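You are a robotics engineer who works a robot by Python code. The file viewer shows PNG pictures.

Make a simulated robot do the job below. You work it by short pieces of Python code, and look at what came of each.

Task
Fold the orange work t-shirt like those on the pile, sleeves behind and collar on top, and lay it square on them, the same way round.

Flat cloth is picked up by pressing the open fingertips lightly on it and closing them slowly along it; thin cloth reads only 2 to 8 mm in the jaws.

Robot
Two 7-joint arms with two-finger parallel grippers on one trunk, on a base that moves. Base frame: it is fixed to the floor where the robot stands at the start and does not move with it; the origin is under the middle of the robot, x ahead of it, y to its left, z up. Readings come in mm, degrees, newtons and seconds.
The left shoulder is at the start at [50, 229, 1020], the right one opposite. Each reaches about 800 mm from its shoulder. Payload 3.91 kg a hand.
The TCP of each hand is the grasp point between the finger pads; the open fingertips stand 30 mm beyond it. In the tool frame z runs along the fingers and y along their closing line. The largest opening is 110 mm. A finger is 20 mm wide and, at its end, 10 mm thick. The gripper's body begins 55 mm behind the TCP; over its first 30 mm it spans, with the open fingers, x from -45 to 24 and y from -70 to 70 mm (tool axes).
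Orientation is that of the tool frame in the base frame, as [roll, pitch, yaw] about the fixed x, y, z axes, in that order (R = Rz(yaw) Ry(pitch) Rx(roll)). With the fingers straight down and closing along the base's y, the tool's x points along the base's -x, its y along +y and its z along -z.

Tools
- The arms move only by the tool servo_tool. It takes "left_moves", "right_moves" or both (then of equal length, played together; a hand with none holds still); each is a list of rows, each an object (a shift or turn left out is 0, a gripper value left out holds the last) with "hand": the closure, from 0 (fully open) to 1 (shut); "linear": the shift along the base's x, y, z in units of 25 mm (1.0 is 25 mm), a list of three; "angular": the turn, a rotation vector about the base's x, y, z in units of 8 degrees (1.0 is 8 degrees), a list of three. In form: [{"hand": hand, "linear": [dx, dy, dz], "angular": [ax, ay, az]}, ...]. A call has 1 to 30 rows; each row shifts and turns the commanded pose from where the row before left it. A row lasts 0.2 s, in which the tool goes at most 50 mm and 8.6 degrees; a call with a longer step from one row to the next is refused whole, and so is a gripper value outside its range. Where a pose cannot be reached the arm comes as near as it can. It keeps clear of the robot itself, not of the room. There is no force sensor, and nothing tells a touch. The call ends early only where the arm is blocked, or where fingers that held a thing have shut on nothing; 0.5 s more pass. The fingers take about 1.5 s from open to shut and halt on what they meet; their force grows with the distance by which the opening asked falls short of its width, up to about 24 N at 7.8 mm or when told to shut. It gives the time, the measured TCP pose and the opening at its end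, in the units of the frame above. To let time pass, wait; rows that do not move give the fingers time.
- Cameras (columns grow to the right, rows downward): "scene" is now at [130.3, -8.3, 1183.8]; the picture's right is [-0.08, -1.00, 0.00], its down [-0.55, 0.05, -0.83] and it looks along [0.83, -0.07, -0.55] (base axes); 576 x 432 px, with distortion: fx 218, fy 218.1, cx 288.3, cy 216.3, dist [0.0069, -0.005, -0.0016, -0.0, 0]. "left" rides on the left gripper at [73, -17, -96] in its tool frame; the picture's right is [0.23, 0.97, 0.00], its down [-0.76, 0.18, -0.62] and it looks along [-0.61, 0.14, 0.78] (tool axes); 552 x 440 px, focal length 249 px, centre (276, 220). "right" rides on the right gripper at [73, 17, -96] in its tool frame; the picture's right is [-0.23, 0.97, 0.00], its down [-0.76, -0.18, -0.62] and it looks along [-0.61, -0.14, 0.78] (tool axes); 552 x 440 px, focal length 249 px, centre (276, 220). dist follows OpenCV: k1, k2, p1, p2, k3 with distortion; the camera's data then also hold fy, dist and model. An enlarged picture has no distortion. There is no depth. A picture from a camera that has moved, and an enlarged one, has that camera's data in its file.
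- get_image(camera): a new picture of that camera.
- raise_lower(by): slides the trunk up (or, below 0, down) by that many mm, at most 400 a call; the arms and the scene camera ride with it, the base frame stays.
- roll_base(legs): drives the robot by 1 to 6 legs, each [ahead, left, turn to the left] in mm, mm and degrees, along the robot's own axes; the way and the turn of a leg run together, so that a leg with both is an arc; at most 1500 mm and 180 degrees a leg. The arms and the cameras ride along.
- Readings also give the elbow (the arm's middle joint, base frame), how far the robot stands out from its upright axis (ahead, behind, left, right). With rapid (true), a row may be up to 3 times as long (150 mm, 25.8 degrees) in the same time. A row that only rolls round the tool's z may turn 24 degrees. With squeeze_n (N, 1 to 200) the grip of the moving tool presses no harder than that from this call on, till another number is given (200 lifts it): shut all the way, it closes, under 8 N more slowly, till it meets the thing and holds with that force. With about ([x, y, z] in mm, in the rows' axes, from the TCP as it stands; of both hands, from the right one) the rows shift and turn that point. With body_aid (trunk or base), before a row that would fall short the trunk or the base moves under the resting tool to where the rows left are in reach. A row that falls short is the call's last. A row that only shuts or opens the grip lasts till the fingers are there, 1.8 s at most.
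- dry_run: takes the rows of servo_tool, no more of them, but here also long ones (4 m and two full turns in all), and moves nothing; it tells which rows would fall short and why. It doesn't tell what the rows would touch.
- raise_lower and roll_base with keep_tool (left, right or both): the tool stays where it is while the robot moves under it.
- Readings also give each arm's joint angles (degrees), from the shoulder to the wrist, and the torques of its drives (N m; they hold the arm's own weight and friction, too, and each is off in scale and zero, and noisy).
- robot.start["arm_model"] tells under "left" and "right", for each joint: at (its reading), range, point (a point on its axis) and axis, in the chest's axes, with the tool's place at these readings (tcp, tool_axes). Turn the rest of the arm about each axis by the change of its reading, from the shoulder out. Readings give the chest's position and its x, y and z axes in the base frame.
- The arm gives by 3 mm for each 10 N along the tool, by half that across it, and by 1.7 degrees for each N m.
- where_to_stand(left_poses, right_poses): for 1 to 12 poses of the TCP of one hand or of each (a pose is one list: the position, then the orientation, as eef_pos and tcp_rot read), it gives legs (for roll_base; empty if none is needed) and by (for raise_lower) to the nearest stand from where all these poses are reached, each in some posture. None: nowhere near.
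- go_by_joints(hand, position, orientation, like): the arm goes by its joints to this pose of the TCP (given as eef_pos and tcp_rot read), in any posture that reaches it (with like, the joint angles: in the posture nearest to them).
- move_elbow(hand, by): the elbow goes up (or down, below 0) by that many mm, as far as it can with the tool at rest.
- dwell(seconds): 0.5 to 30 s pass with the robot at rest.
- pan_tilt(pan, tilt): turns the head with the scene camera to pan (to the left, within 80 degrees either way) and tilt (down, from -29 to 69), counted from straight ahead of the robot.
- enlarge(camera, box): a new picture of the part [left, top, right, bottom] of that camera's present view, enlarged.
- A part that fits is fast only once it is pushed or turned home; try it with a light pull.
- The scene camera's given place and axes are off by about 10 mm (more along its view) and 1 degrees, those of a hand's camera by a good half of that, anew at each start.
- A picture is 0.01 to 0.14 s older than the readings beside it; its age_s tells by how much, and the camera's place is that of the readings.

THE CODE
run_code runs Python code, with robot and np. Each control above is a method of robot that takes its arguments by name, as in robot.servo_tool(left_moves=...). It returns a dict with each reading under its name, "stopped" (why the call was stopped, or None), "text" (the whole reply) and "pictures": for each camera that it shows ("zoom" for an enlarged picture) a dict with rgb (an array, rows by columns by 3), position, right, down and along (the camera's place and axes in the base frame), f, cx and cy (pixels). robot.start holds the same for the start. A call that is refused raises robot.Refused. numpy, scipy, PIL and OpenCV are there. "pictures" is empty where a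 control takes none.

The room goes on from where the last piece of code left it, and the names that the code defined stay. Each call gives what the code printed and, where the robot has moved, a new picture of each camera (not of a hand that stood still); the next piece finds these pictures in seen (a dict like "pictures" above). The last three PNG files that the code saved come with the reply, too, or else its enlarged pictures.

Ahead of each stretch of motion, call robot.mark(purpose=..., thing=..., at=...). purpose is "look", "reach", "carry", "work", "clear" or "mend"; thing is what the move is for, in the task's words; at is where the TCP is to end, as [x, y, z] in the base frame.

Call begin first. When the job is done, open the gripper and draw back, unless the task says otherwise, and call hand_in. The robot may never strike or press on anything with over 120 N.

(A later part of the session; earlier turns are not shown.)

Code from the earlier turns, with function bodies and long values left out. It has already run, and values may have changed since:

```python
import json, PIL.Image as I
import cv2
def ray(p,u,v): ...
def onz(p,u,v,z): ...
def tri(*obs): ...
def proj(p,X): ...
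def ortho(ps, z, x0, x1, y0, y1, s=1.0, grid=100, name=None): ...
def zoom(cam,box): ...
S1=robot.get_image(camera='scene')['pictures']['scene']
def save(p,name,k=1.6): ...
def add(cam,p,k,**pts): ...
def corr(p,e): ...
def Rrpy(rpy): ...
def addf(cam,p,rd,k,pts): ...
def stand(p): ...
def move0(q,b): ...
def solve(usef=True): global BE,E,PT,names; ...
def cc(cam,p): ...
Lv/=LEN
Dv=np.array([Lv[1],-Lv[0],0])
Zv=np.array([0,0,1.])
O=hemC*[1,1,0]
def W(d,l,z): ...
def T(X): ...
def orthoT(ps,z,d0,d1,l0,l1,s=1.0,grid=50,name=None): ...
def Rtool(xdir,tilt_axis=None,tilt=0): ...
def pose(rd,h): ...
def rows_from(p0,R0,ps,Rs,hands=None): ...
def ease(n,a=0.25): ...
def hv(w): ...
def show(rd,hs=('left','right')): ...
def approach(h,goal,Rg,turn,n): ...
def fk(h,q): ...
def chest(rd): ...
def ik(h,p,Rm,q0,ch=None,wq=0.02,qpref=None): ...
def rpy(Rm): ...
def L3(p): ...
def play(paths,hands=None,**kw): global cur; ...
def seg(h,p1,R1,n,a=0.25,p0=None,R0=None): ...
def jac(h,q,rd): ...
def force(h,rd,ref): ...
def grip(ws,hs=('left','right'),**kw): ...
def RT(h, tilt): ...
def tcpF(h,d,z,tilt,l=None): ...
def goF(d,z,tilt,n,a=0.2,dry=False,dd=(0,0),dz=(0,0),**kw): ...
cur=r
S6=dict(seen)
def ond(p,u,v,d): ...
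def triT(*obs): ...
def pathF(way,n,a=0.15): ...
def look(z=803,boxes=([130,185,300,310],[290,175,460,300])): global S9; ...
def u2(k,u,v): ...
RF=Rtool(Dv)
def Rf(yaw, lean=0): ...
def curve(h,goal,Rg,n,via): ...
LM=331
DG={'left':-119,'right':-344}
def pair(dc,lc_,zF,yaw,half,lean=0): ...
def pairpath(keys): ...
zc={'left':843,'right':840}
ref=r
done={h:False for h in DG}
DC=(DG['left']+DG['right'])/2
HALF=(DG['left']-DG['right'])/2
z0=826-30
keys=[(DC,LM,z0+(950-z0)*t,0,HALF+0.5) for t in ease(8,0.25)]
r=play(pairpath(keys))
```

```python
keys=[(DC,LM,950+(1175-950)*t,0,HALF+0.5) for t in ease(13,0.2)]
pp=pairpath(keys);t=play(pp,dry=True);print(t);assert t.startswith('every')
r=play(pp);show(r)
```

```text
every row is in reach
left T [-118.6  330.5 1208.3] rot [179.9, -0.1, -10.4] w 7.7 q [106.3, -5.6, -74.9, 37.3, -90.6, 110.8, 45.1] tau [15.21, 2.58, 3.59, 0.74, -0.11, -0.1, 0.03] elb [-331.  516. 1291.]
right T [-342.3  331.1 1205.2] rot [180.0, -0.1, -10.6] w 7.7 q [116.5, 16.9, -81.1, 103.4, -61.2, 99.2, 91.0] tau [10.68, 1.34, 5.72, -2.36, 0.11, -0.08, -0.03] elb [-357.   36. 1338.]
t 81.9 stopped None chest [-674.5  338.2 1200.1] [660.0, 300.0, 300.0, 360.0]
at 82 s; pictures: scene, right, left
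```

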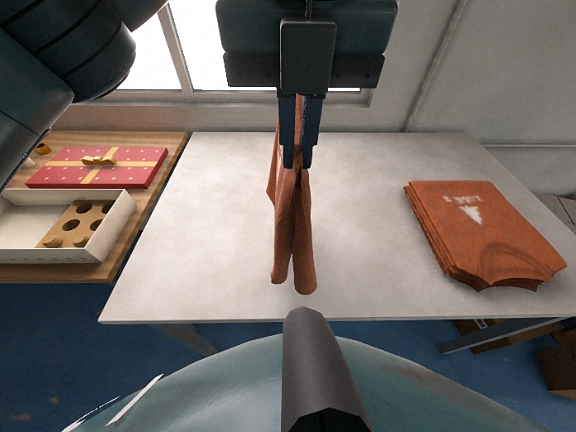

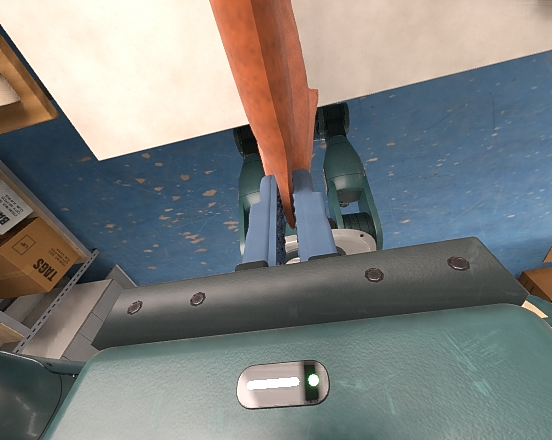

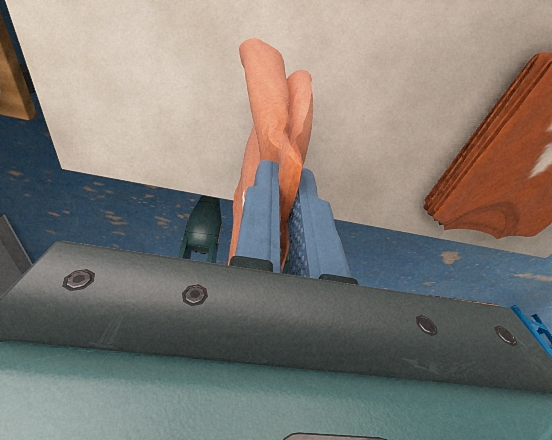

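```python
S12=dict(seen)
def onl(p,u,v,l):
    o,r_=ray(p,u,v);return T(o+r_*(l-(o-O)@Lv)/(r_@Lv)).round()
r6=cc('right',S6['right']);l6=cc('left',S6['left'])
print('left thigh from right cam',[onl(r6,u,v,338+115)+[674,0,0] for u,v in((467,179),(492,190),(505,212),(530,234))])
print('right thigh from left cam',[onl(l6,u,v,338-115)+[674,0,0] for u,v in((86,172),(60,182),(40,212),(5,245))])
rc=cc('right',S12['right'])
for z in(900,950,1000): print('waist',z,T(onz(rc,335,229,z)).round()+[674,0,0],T(onz(rc,376,243,z)).round()+[674,0,0])
sc=cc('scene',S12['scene']);print('cam',T(sc['position'])+[674,0,0])
for z in(1100,1150,1200,1250): print('chest',z,T(onz(sc,300,333,z)).round()+[674,0,0],'stick',T(onz(sc,304,307,z)).round()+[674,0,0])
for X in(230,215,200):
  for zc_ in(1200,1120):
    ch=(W(-403-X,-210,zc_),np.stack([Dv,Lv,Zv],1));o=[]
    for dF,zF,lean in((-365,1215,0),(-365,1215,-10),(-10,862,0),(-10,862,-8),(-10,862,-15)):
        q=pair(dF,-210,zF,90,HALF,lean);e=[]
        for h in q:
            qq,er,el=ik(h,*q[h],[100,10,-90,70,-70,90,0],ch);e.append((round(er,1),int(qq[3]),int(qq[5])))
        o.append(e[0] if e[0][0]>=e[1][0] else e[1])
    print(X,zc_,o)
```

```text
left thigh from right cam [array([185., 453., 592.]), array([127., 453., 645.]), array([106., 453., 744.]), array([ 68., 453., 820.])]
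right thigh from left cam [array([181., 223., 573.]), array([121., 223., 625.]), array([ 93., 223., 760.]), array([ 49., 223., 866.])]
waist 900 [ 39. 280. 900.] [-24. 193. 900.]
waist 950 [ 84. 285. 950.] [ 29. 209. 950.]
waist 1000 [ 130.  290. 1000.] [  82.  224. 1000.]
cam [ 128.3482515   346.8534952  1321.51691394]
chest 1100 [ 176.  331. 1100.] stick [ 199.  326. 1100.]
chest 1150 [ 165.  335. 1150.] stick [ 183.  331. 1150.]
chest 1200 [ 154.  338. 1200.] stick [ 167.  336. 1200.]
chest 1250 [ 144.  342. 1250.] stick [ 151.  340. 1250.]
230 1200 [(np.float64(0.0), 119, 80), (np.float64(0.0), 113, 84), (np.float64(0.0), 33, 75), (np.float64(10.3), 7, 83), (np.float64(28.0), 7, 86)]
230 1120 [(np.float64(0.0), 105, 95), (np.float64(0.0), 100, 99), (np.float64(0.0), 40, 81), (np.float64(3.3), 7, 92), (np.float64(21.0), 7, 95)]
215 1200 [(np.float64(0.0), 121, 81), (np.float64(0.0), 116, 84), (np.float64(0.0), 43, 73), (np.float64(0.6), 9, 85), (np.float64(18.3), 7, 88)]
215 1120 [(np.float64(0.0), 106, 96), (np.float64(0.0), 102, 99), (np.float64(0.0), 49, 79), (np.float64(0.1), 28, 91), (np.float64(11.1), 7, 97)]
200 1200 [(np.float64(0.0), 123, 82), (np.float64(0.0), 118, 84), (np.float64(0.0), 51, 72), (np.float64(0.0), 32, 82), (np.float64(8.6), 7, 90)]
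200 1120 [(np.float64(0.0), 108, 96), (np.float64(0.0), 104, 99), (np.float64(0.0), 56, 78), (np.float64(0.0), 40, 87), (np.float64(1.2), 8, 99)]
at 82 s; pictures: none, as the robot has not moved
```

```python
keys=[(DC+(-404-DC)*t**1.6,LM+(338-LM)*t,1175+50*t,90*t,HALF+0.5) for t in ease(18,0.25)]
pp=pairpath(keys);t=play(pp,dry=True);print(t);assert t.startswith('every')
robot.mark(purpose='carry',thing='folded orange t-shirt',at=L3(W(-353,-210-HALF,1255)))
r=play(pp);show(r)
```

```text
every row is in reach
left T [-403.7  450.3 1257.5] rot [179.9, 0.1, 79.6] w 7.4 q [145.5, 37.8, -97.7, 117.4, -39.3, 94.3, 168.6] tau [7.12, -1.6, 4.23, -4.42, 0.08, 0.24, 0.02] elb [-475.  740. 1409.]
right T [-404.1  225.7 1254.3] rot [179.7, 0.1, 79.8] w 7.2 q [127.5, 36.7, -78.1, 117.5, -46.5, 103.7, -0.7] tau [8.18, -0.5, 4.58, -3.92, -0.09, 0.2, -0.12] elb [-423.  -62. 1360.]
t 87.6 stopped None chest [-674.3  338.2 1198.9] [330.0, 300.0, 470.0, 460.0]
at 88 s; pictures: scene, right, left
```

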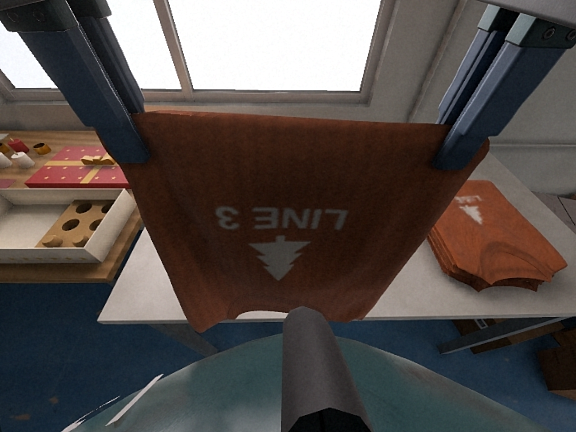

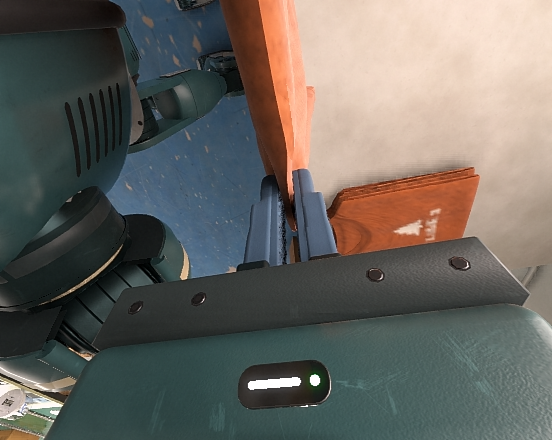

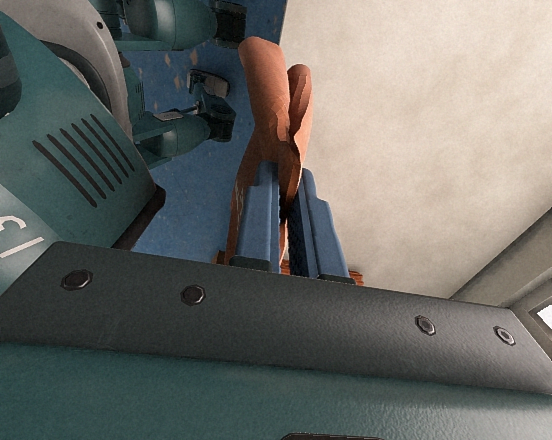

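```python
S13=dict(seen)
zs=zoom('scene',[170,235,400,350]);save(zs,'a.png',2)
zl=zoom('left',[205,20,335,180]);save(zl,'b.png',2)
zr=zoom('right',[200,0,350,200]);save(zr,'c.png',1.5)
sc=cc('scene',S13['scene'])
for n,(u,v) in dict(shL=(198,332),neckL=(231,319),shR=(362,320),tree=(280,281),Lc=(343,209)).items(): print(n,[ond(sc,u,v,d_) for d_ in(-410,-420,-430)])
```

```text
shL [array([-410. ,  561.2,  708.7]), array([-420. ,  545.4,  753.8]), array([-430. ,  529.6,  798.9])]
neckL [array([-410. ,  458.6,  819. ]), array([-420. ,  450.3,  856. ]), array([-430. ,  442.1,  893. ])]
shR [array([-410. ,  169.9,  799.3]), array([-420. ,  182.9,  837.8]), array([-430. ,  196. ,  876.2])]
tree [array([-410. ,  351.4, 1011.5]), array([-420. ,  351. , 1034.3]), array([-430. ,  350.7, 1057.1])]
Lc [array([-410. ,  290.9, 1170.5]), array([-420. ,  295. , 1181.5]), array([-430. ,  299.1, 1192.6])]
at 88 s; pictures: a.png, b.png, c.png
```

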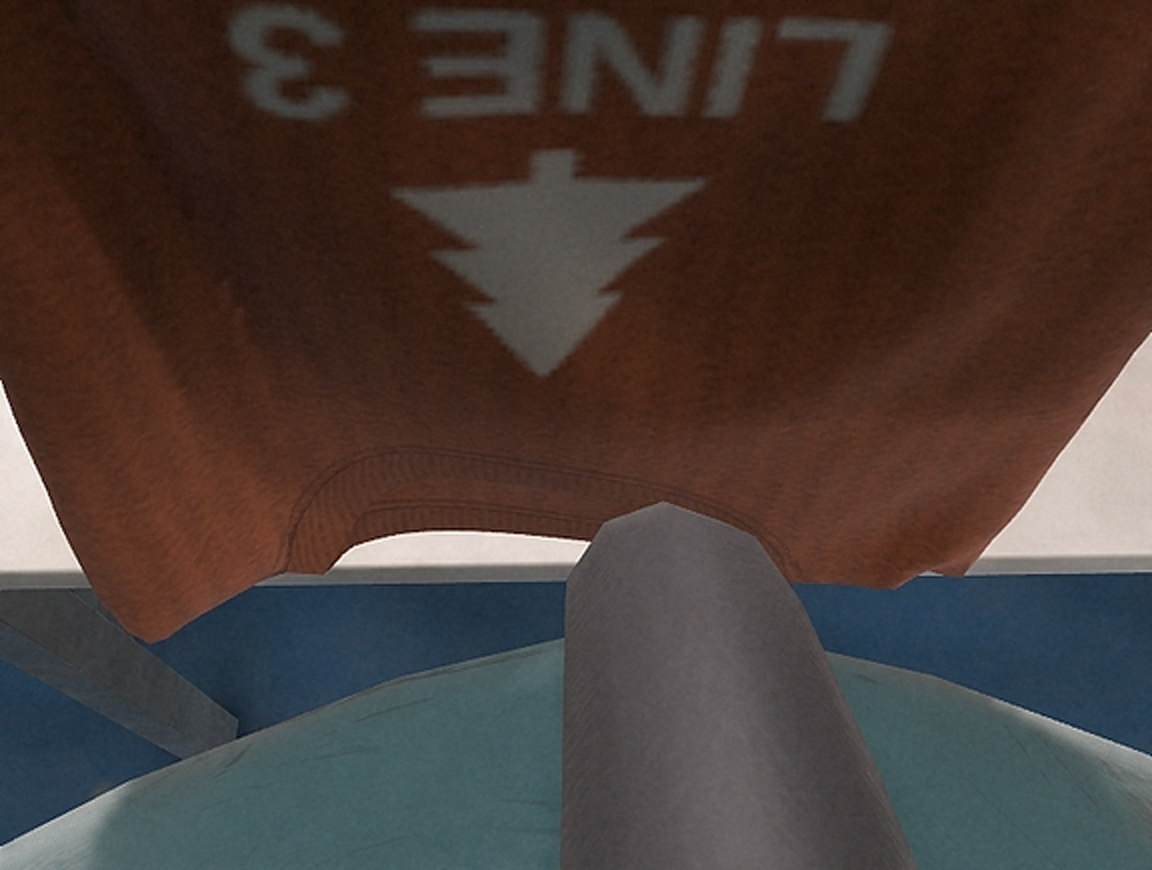

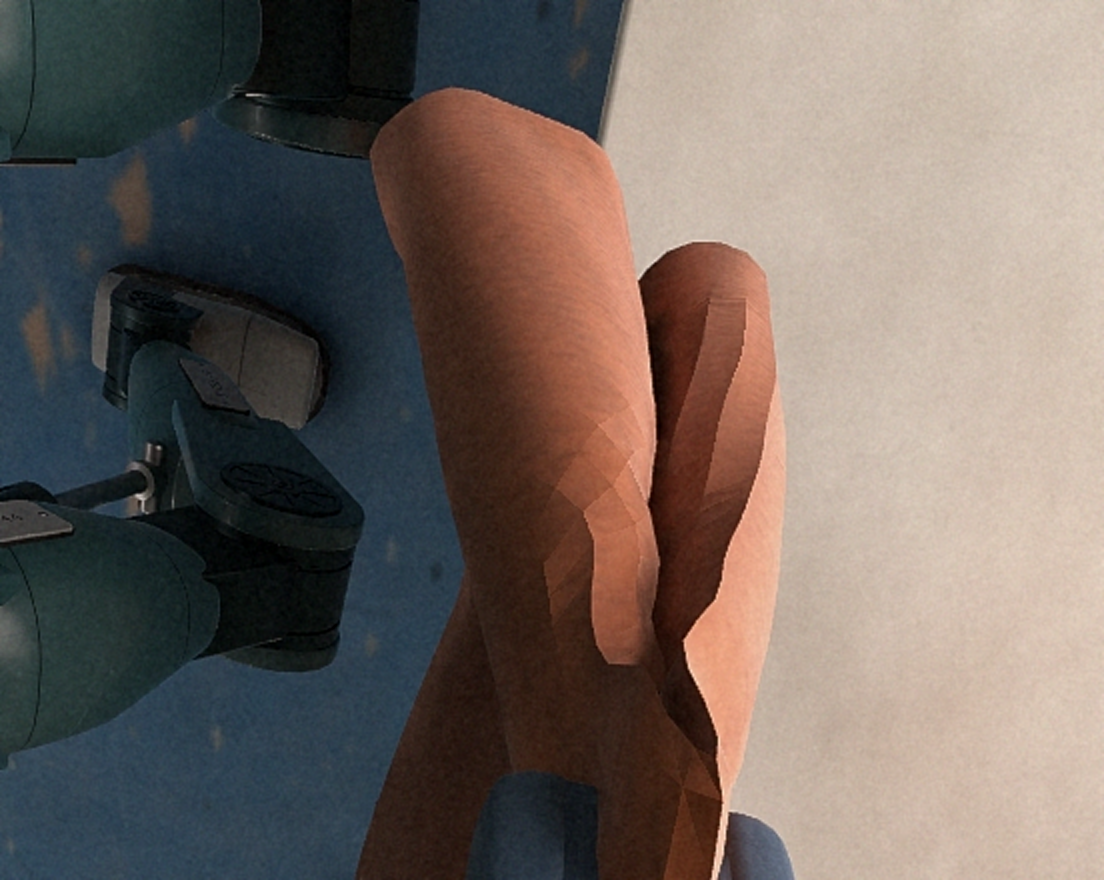

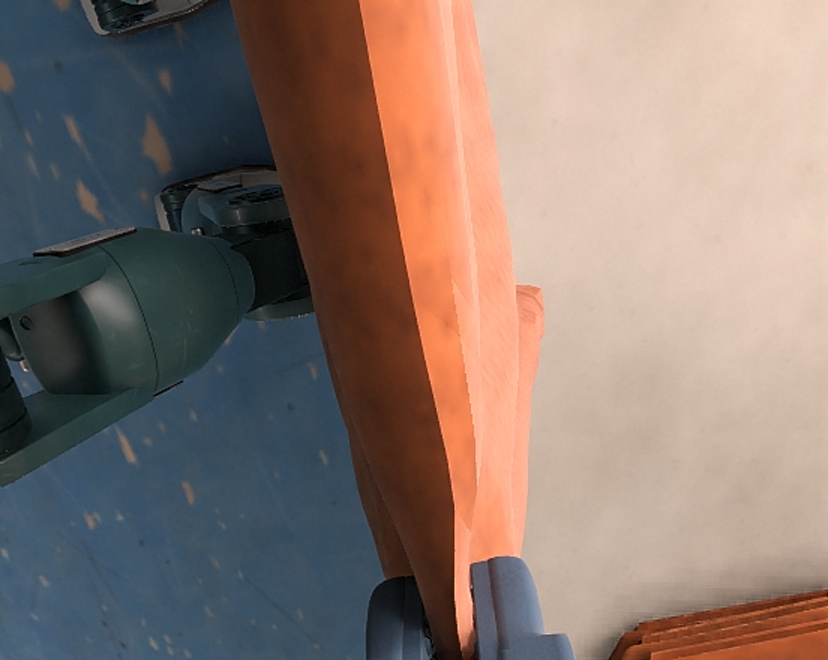

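```python
a1=orthoT([cc('right',S12['right'])],0,-1300,0,-1000,700,0.4,grid=200)
a2=orthoT([cc('left',S12['left'])],0,-1300,0,-1000,700,0.4,grid=200)
a3=orthoT([cc('right',S13['right'])],0,-1300,0,-1000,700,0.4,grid=200)
a4=orthoT([cc('scene',S1)],0,-1300,0,-1000,700,0.4,grid=200)
for im in(a1,a2,a3,a4): cv2.circle(im,(int((700+213)*.4),int(623*.4)),120,(255,255,0),1)
I.fromarray(np.vstack([np.hstack([a1,a2]),np.hstack([a3,a4])])).save('floor.png')
```

```text
at 88 s; pictures: floor.png
```

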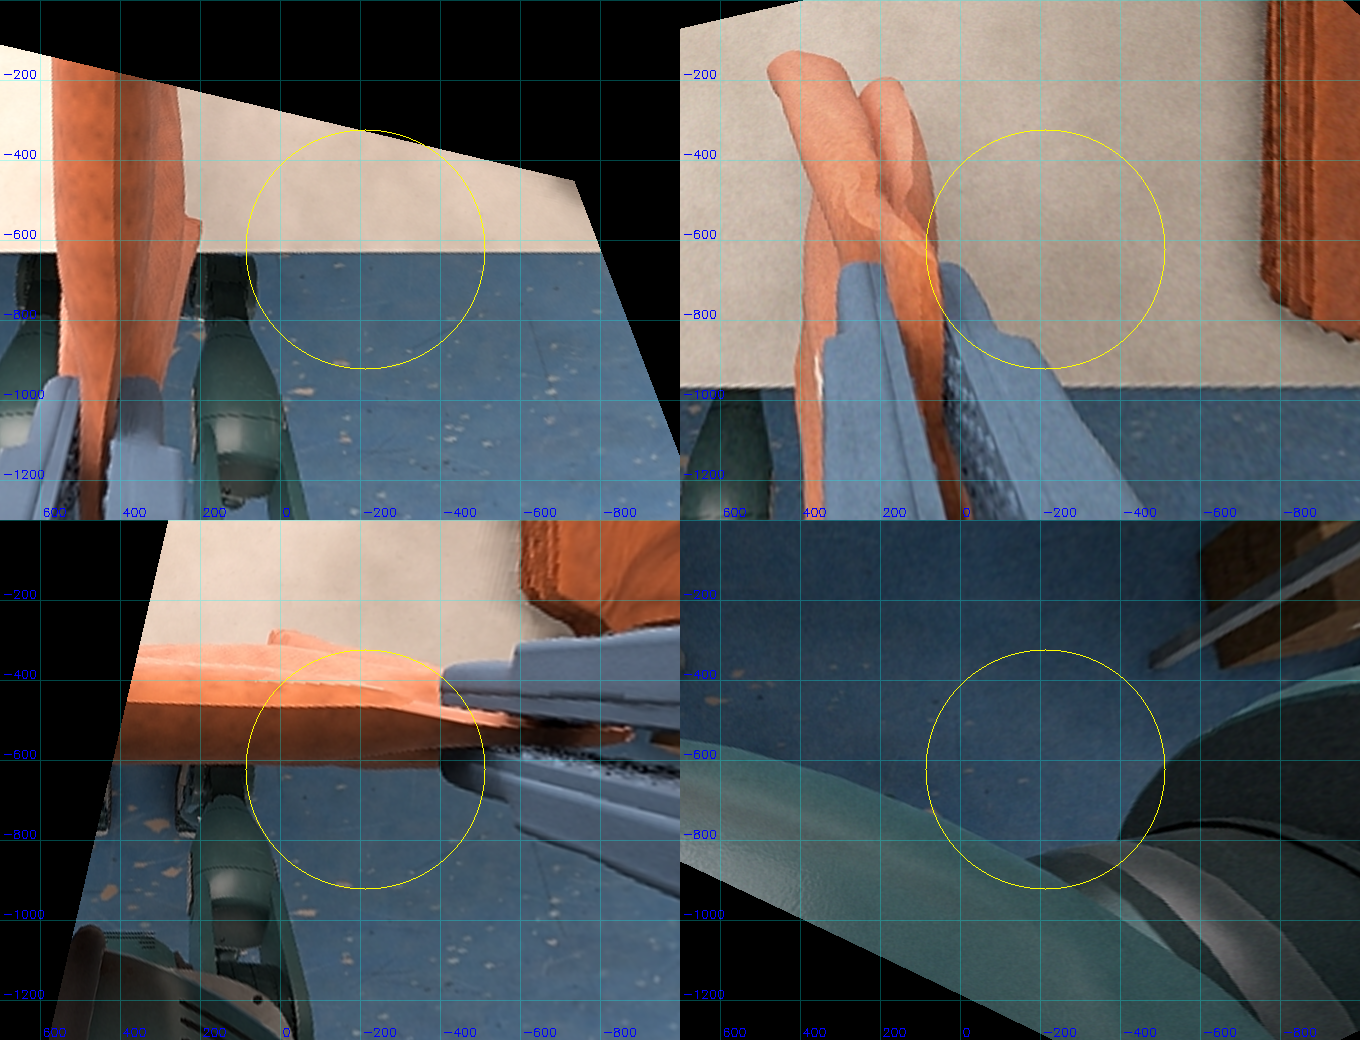

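```python
c0,Rc=chest(cur);goal=W(-615,-172,0);dv=Rc.T@(goal-c0*[1,1,0]);print(dv)
robot.mark(purpose='carry',thing='folded orange t-shirt',at=L3(W(-345,-172-HALF,1255)))
r=robot.roll_base(legs=[[float(round(dv[0])),float(round(dv[1])),0.3]]);cur=r;show(r);print(r['robot x, y, heading'])
CMD={h:pose(cur,h) for h in('left','right')}
```

```text
[ 6.20174271e+01 -5.09879433e+02 -5.12637673e-02]
left T [-342.6  -64.7 1257.3] rot [179.9, 0.0, 80.5] w 7.4 q [145.5, 37.7, -97.8, 117.4, -39.3, 94.2, 168.9] tau [6.95, -0.56, 4.01, -4.37, 0.01, 0.1, 0.09] elb [-415.  224. 1409.]
right T [-340.5 -289.  1254.4] rot [179.7, 0.1, 80.3] w 7.2 q [127.4, 36.8, -78.0, 117.5, -46.5, 103.8, -0.6] tau [8.69, -1.3, 4.42, -3.85, 0.01, 0.11, -0.07] elb [-357. -577. 1360.]
t 93.8 stopped None chest [-612.1 -179.2 1198.6] [330.0, 300.0, 460.0, 460.0]
[272.0, -636.0, -10.0]
at 94 s; pictures: scene, right, left
```

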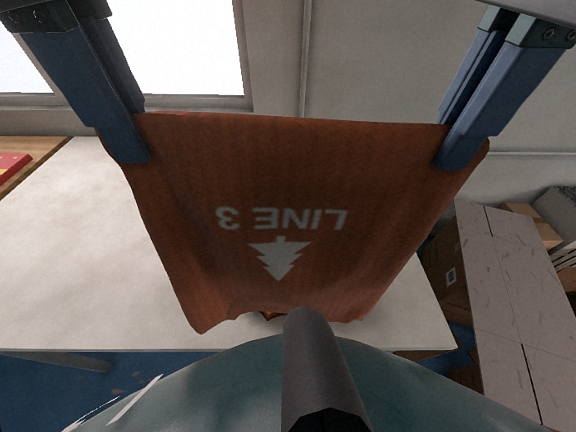

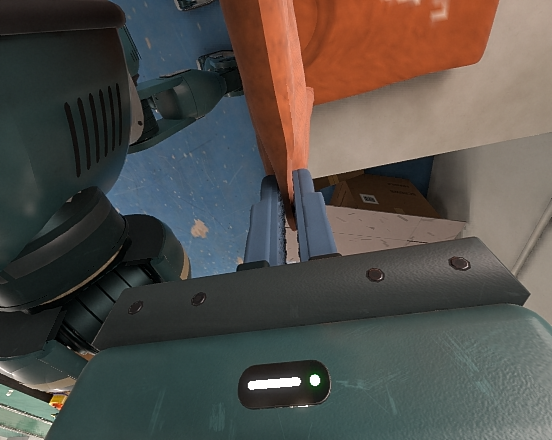

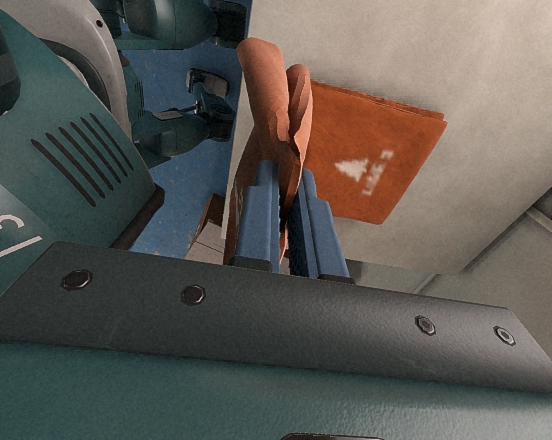

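```python
S14=dict(seen);lc=cc('left',S14['left']);rc=cc('right',S14['right']);sc=cc('scene',S14['scene'])
zl=zoom('left',[290,60,470,240]);zr=zoom('right',[290,0,520,130])
a1=orthoT([cc('left',zl)],846,-400,80,-420,0,1.4);a2=orthoT([cc('right',zr)],846,-400,80,-420,0,1.4)
I.fromarray(np.hstack([a1,a2])).save('o1.png')
print('table corner',T(onz(sc,458,348,796)).round(),'edge',T(onz(sc,50,350,796)).round())
print('fR',triT((lc,380,224),(rc,479,63)))
print('pile neckL seen',T(onz(sc,268,321,838)).round())
zs=zoom('scene',[170,255,400,355]);save(zs,'a.png',2)
```

```text
table corner [-401. -537.  796.] edge [-403.  308.  796.]
fR (array([   8.7, -343.6,  837.2]), [0.2, 0.2])
pile neckL seen [-358. -137.  838.]
at 95 s; pictures: o1.png, a.png
```

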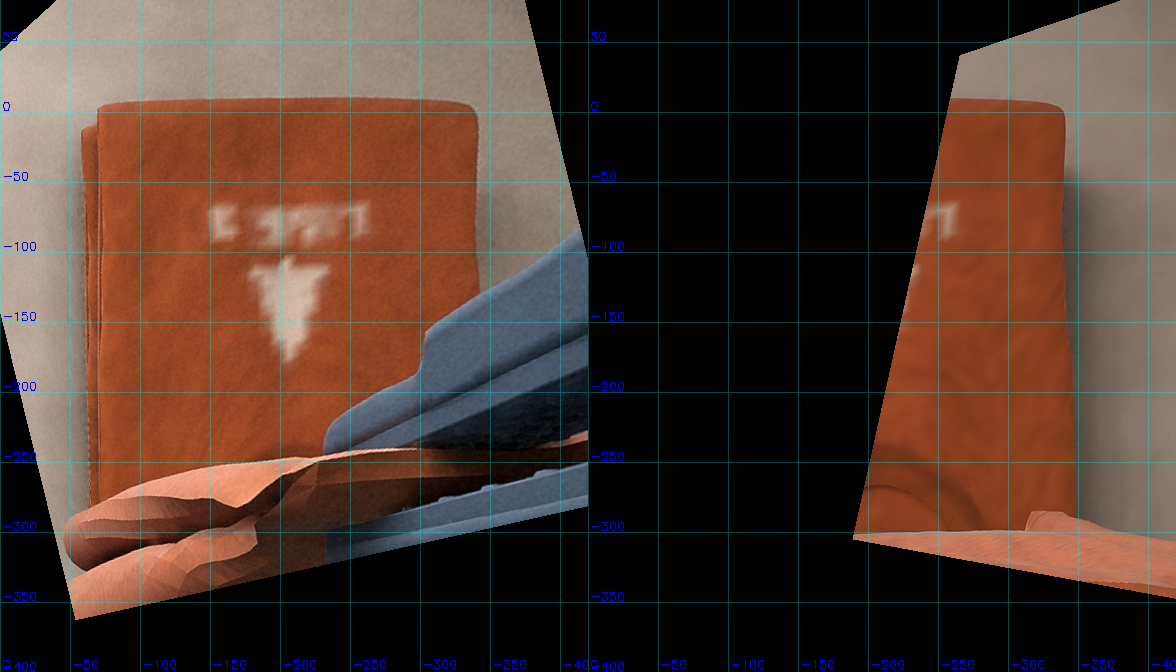

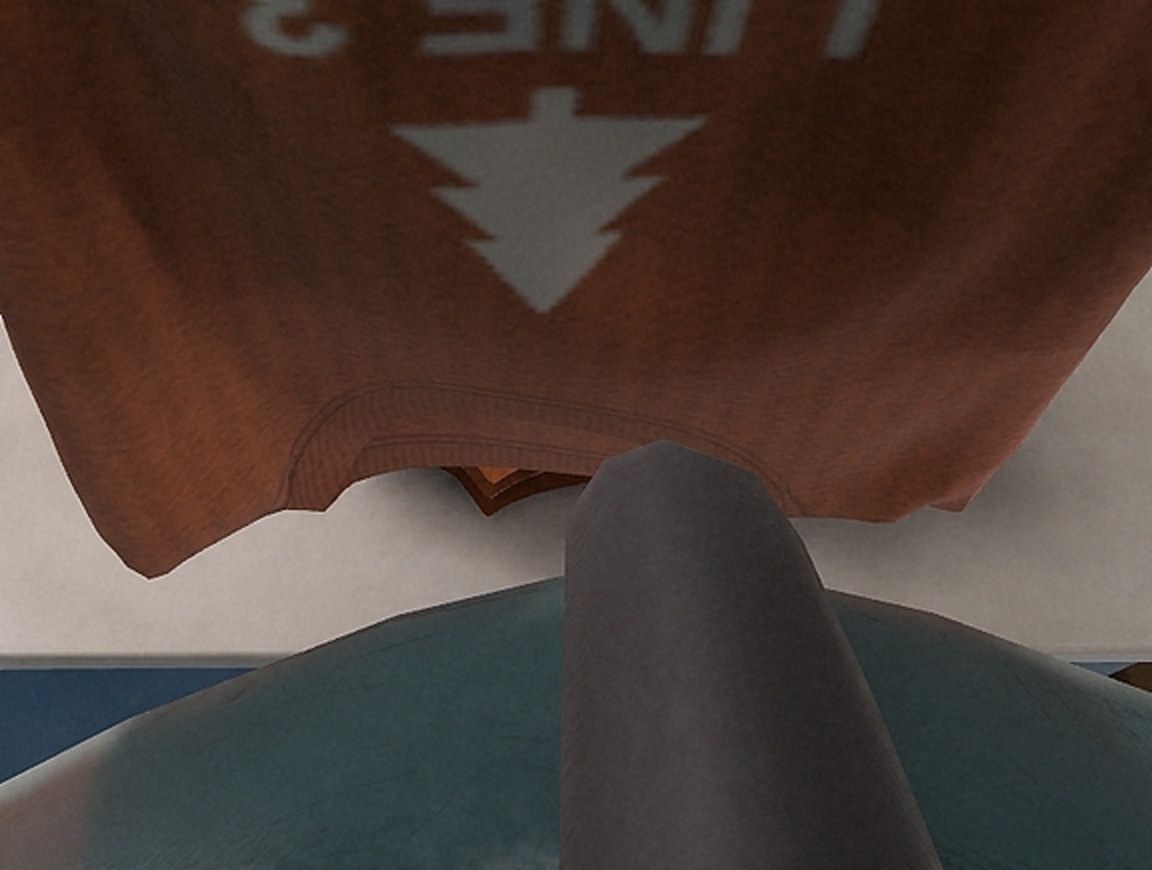

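```python
hc=(T(cur['left_eef_pos'])+T(cur['right_eef_pos']))/2;print('hands',hc)
print('left shoulder',triT((sc,200,334),(lc,246,38)))
for z in(905,920): print(z,'hem left',(T(onz(lc,299,64,z))-hc).round(),'collar left',(T(onz(lc,256,38,z))-hc).round(),'hem right',(T(onz(rc,312,88,z))-hc).round(),'sc right',(T(onz(sc,362,320,z))-hc).round(),(T(onz(sc,349,322,z))-hc).round())
print('neck left',(T(onz(sc,235,319,885))-hc).round())
def laypath(way,n,a=0.12):
    way=np.array(way,float);L=np.r_[0,np.cumsum(np.linalg.norm(np.diff(way[:,:3],axis=0),axis=1))]
    s=ease(n,a)*L[-1]
    return pairpath([tuple(np.interp(x,L,way[:,k]) for k in range(way.shape[1])) for x in s])
H_=HALF+0.5
WAY=[(hc[0],hc[1],1224.5,90.4,H_,0),(-348,-214,1203,90.8,H_,0),(-340,-216,1183,91,H_,0),(-290,-216,1152,91,H_,0),(-190,-214,1056,91,H_,0),(-45,-211,908,91,H_,-2),(-12,-210,872,91,H_,-3)]
print(play(laypath(WAY,28),dry=True))
```

```text
hands [-341.56018811 -176.85584567 1255.85      ]
left shoulder (array([-397.5,  -27.9,  909.6]), [0.8, 0.8])
905 hem left [  26.  137. -351.] collar left [ -43.  152. -351.] hem right [  49. -128. -351.] sc right [ -32. -132. -351.] [ -36. -108. -351.]
920 hem left [  25.  138. -336.] collar left [ -42.  153. -336.] hem right [  47. -125. -336.] sc right [ -36. -127. -336.] [ -40. -104. -336.]
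neck left [ -25.   99. -371.]
every row is in reach
at 95 s; pictures: scene
```

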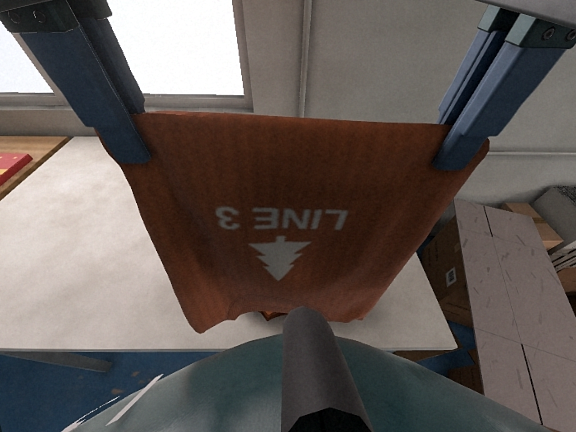

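```python
WAY=[(hc[0],hc[1],1224.5,90.4,H_,0),(-355,-207,1198,90.6,H_,0),(-359,-214,1175,90.8,H_,0),(-354,-214,1158,90.8,H_,0),(-333,-214,1145,90.8,H_,0),(-190,-213,1026,90.8,H_,0)]
pp=laypath(WAY,18);t=play(pp,dry=True);print(t);assert t.startswith('every')
robot.mark(purpose='carry',thing='folded orange t-shirt: lay it on the pile',at=L3(W(-12,-210-HALF,900)))
r=play(pp);show(r)
```

```text
every row is in reach
left T [-191.1 -100.9 1058.6] rot [180.0, 0.2, 80.5] w 7.4 q [124.0, 22.3, -121.8, 104.8, -61.9, 67.4, 158.2] tau [12.01, 0.35, 5.08, -1.95, -0.06, 0.05, 0.14] elb [-314.  153. 1354.]
right T [-187.9 -324.6 1055.9] rot [-179.9, 0.2, 80.8] w 7.2 q [100.9, 41.0, -94.5, 109.3, -81.4, 90.1, -22.8] tau [12.02, -0.81, 6.37, -0.84, -0.07, -0.04, -0.1] elb [-317. -595. 1244.]
t 98.5 stopped None chest [-611.9 -179.1 1198.7] [480.0, 300.0, 400.0, 480.0]
at 99 s; pictures: scene, right, left
```

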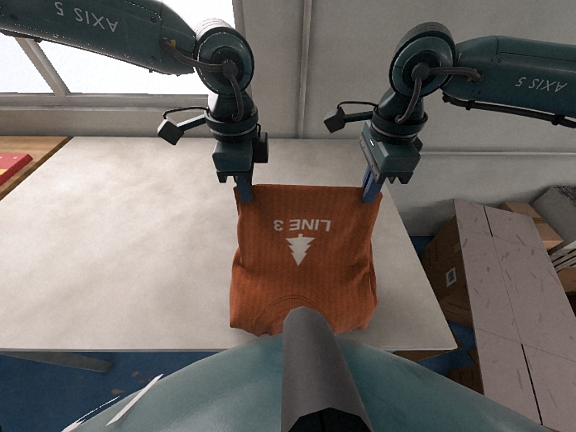

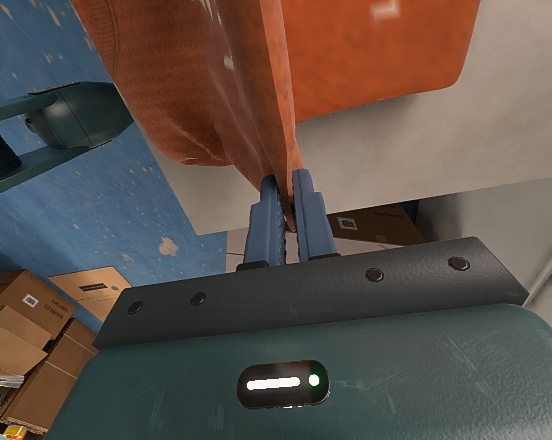

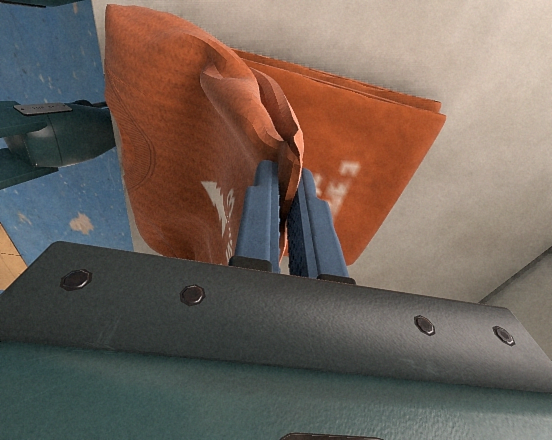

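```python
S15=dict(seen);lc=cc('left',S15['left']);rc=cc('right',S15['right']);sc=cc('scene',S15['scene'])
zs=zoom('scene',[215,240,395,355]);save(zs,'a.png',2)
zl=zoom('left',[85,0,335,270]);save(zl,'b.png',2)
zr=zoom('right',[60,0,330,200]);save(zr,'c.png',2)
print('left sh',triT((sc,230,326),(lc,107,5)))
print('pile far left',T(onz(lc,446,116,845)).round(),'far right',T(onz(rc,452,86,838)).round())
```

```text
left sh (array([-367.8,  -61.7,  840.5]), [0.6, 0.6])
pile far left [  4. -73. 845.] far right [   5. -343.  838.]
at 99 s; pictures: a.png, b.png, c.png
```

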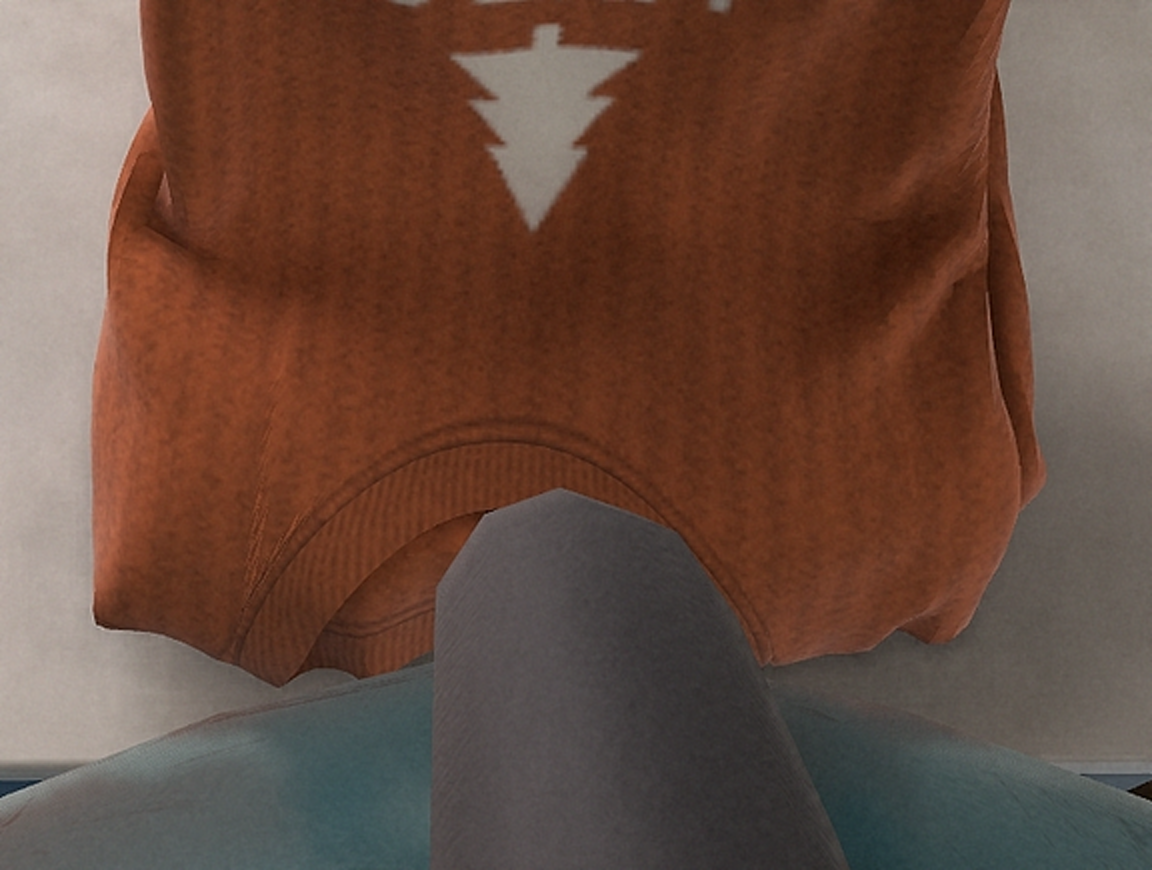

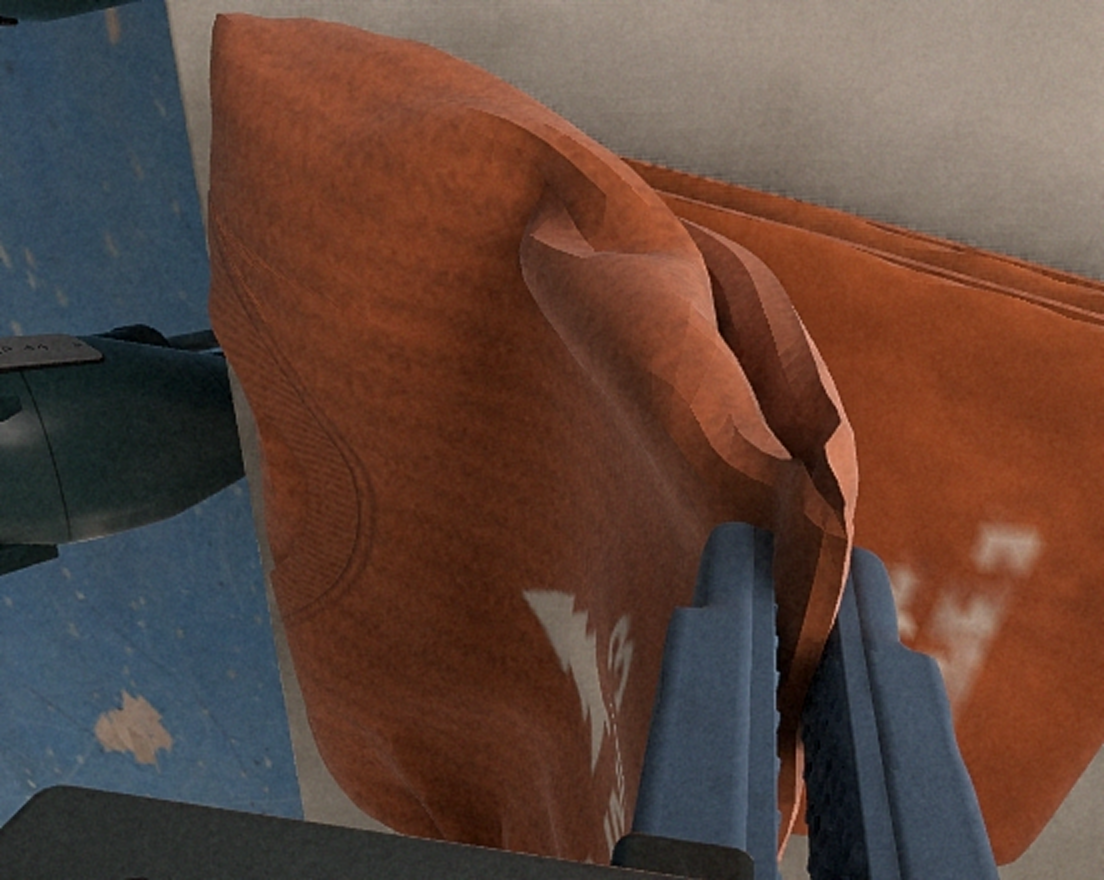

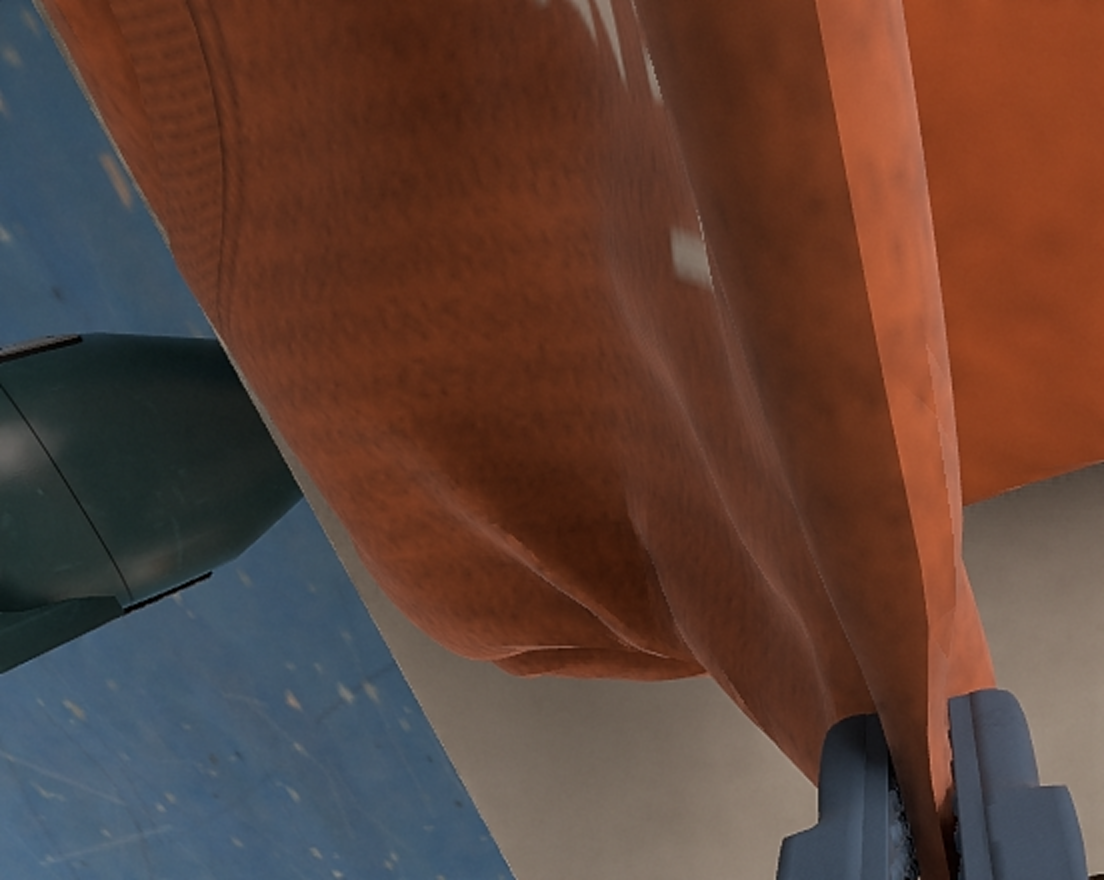

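```python
WAY=[(-190,-213,1026,90.8,H_,0),(-100,-212,970,90.8,H_,0),(-36,-210,908,90.6,H_,-1),(-18,-209,884,90.5,H_,-2)]
pp=laypath(WAY,13);t=play(pp,dry=True);print(t);assert t.startswith('every')
r=play(pp);show(r)
def lookP(z=866,name='o1.png'):
    global S16,zP
    S16={c:robot.get_image(camera=c)['pictures'][c] for c in('scene','left','right')}
    zP=zoom('scene',[205,175,405,345])
    orthoT([cc('scene',zP)],z,-430,80,-430,20,1.8,name=name)
lookP()
save(zP,'a.png',2)
```

```text
every row is in reach
left T [-18.6 -96.8 917.2] rot [-178.3, 0.0, 80.3] w 7.4 q [93.1, 4.0, -123.0, 46.1, -62.7, 70.7, 126.2] tau [17.5, 1.12, 3.96, -1.85, -0.14, -0.04, 0.12] elb [-253.   56. 1205.]
right T [ -15.8 -320.7  914. ] rot [-177.9, -0.1, 80.2] w 7.4 q [84.1, 16.3, -98.9, 51.4, -86.6, 79.9, -55.1] tau [17.08, 0.47, 4.82, -0.17, -0.15, -0.14, -0.03] elb [-260. -475. 1165.]
t 102.0 stopped None chest [-612.1 -179.3 1198.8] [660.0, 300.0, 310.0, 360.0]
at 103 s; pictures: scene, right, left, o1.png, a.png
```

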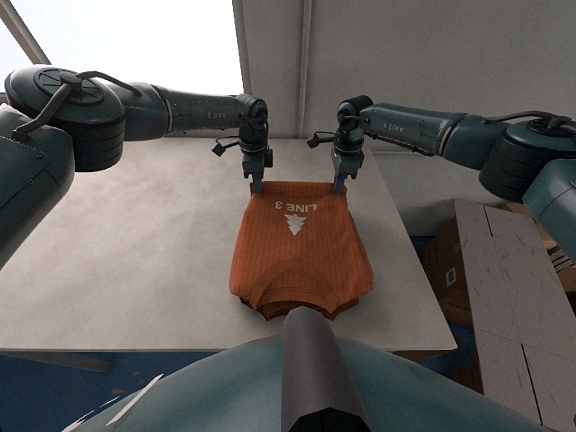

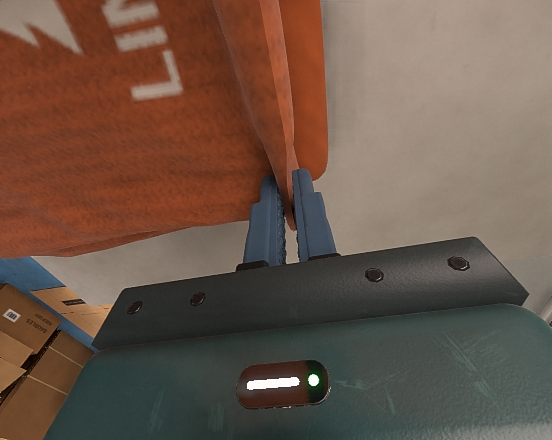

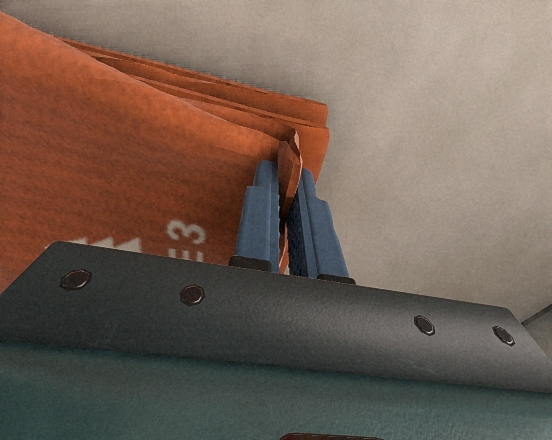

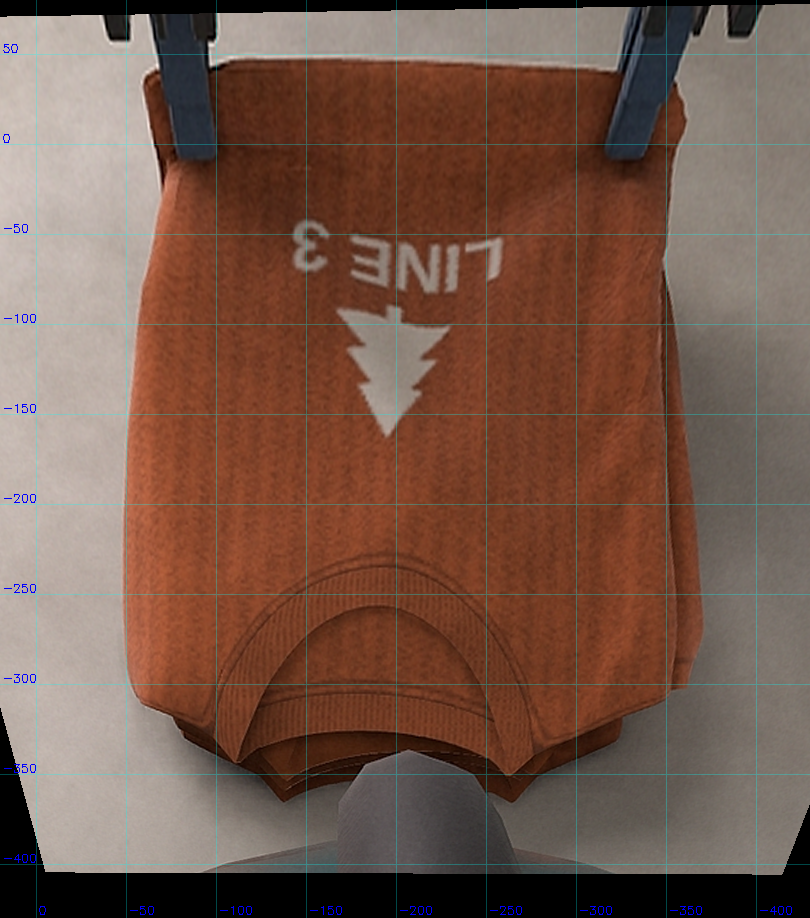

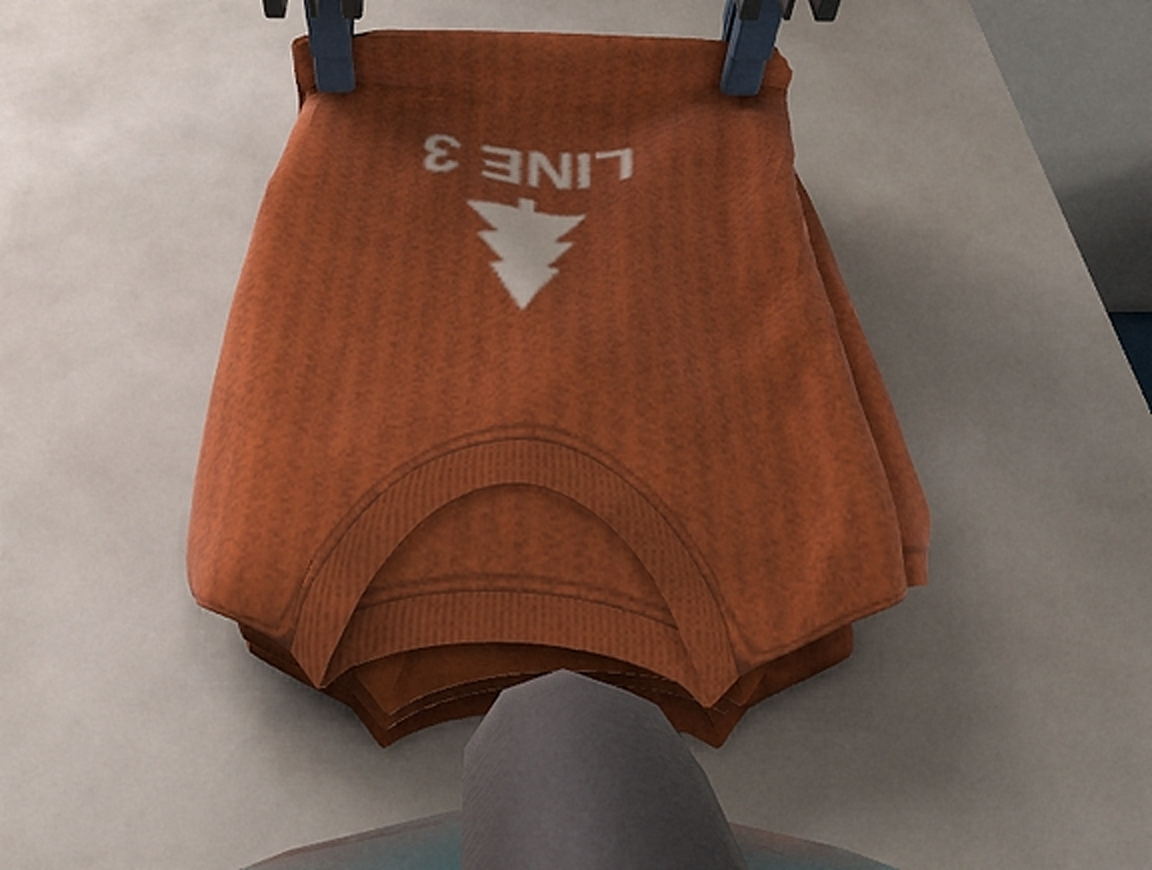

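```python
WAY=[(-18,-209,884,90.5,H_,-2),(-13,-209,867,90.4,H_,-6)]
pp=laypath(WAY,3);t=play(pp,dry=True);print(t);assert t.startswith('every')
r=play(pp);show(r)
robot.mark(purpose='clear',thing='folded orange t-shirt',at=L3(CMD['right'][0]+Zv*8))
paths={};hands={}
for h in('left','right'):
    p0,Rm=CMD[h]
    ps=[p0+Dv*a_+Zv*b_ for a_,b_ in((3,1),(7,2),(12,3),(17,4),(21,5))]
    paths[h]=(ps,[Rm]*5);hands[h]=[hv(w) for w in(16,26,36,46,54)]
t=play(paths,hands,dry=True);print(t)
if t.startswith('every'): r=play(paths,hands);show(r)
lookP();save(zP,'a.png',2)
save(zoom('left',[170,60,400,270]),'b.png',2)
```

```text
every row is in reach
left T [-11.  -96.5 901.6] rot [-174.1, 0.2, 80.1] w 7.7 q [86.9, -2.2, -121.6, 29.1, -60.3, 77.7, 117.2] tau [15.61, 0.55, 2.02, -1.84, -0.17, -0.19, 0.07] elb [-255.   23. 1172.]
right T [  -9.4 -319.8  897.9] rot [-173.8, -0.2, 80.2] w 7.4 q [81.5, 10.0, -98.3, 37.5, -84.3, 82.9, -62.8] tau [15.73, 0.52, 3.06, -0.28, -0.14, 0.0, -0.02] elb [-256. -441. 1151.]
t 108.6 stopped None chest [-612.7 -179.3 1199.1] [670.0, 300.0, 300.0, 330.0]
left hand would fall short: row 4, 5 (row 4: the arm is stretched; short by 5.0 mm and 0.0 degrees; the last pose is in reach with the trunk moved by -100.0 mm; with body_aid the robot looks for a place from which the rows are in reach)
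at 111 s; pictures: scene, right, left, o1.png, a.png, b.png
```

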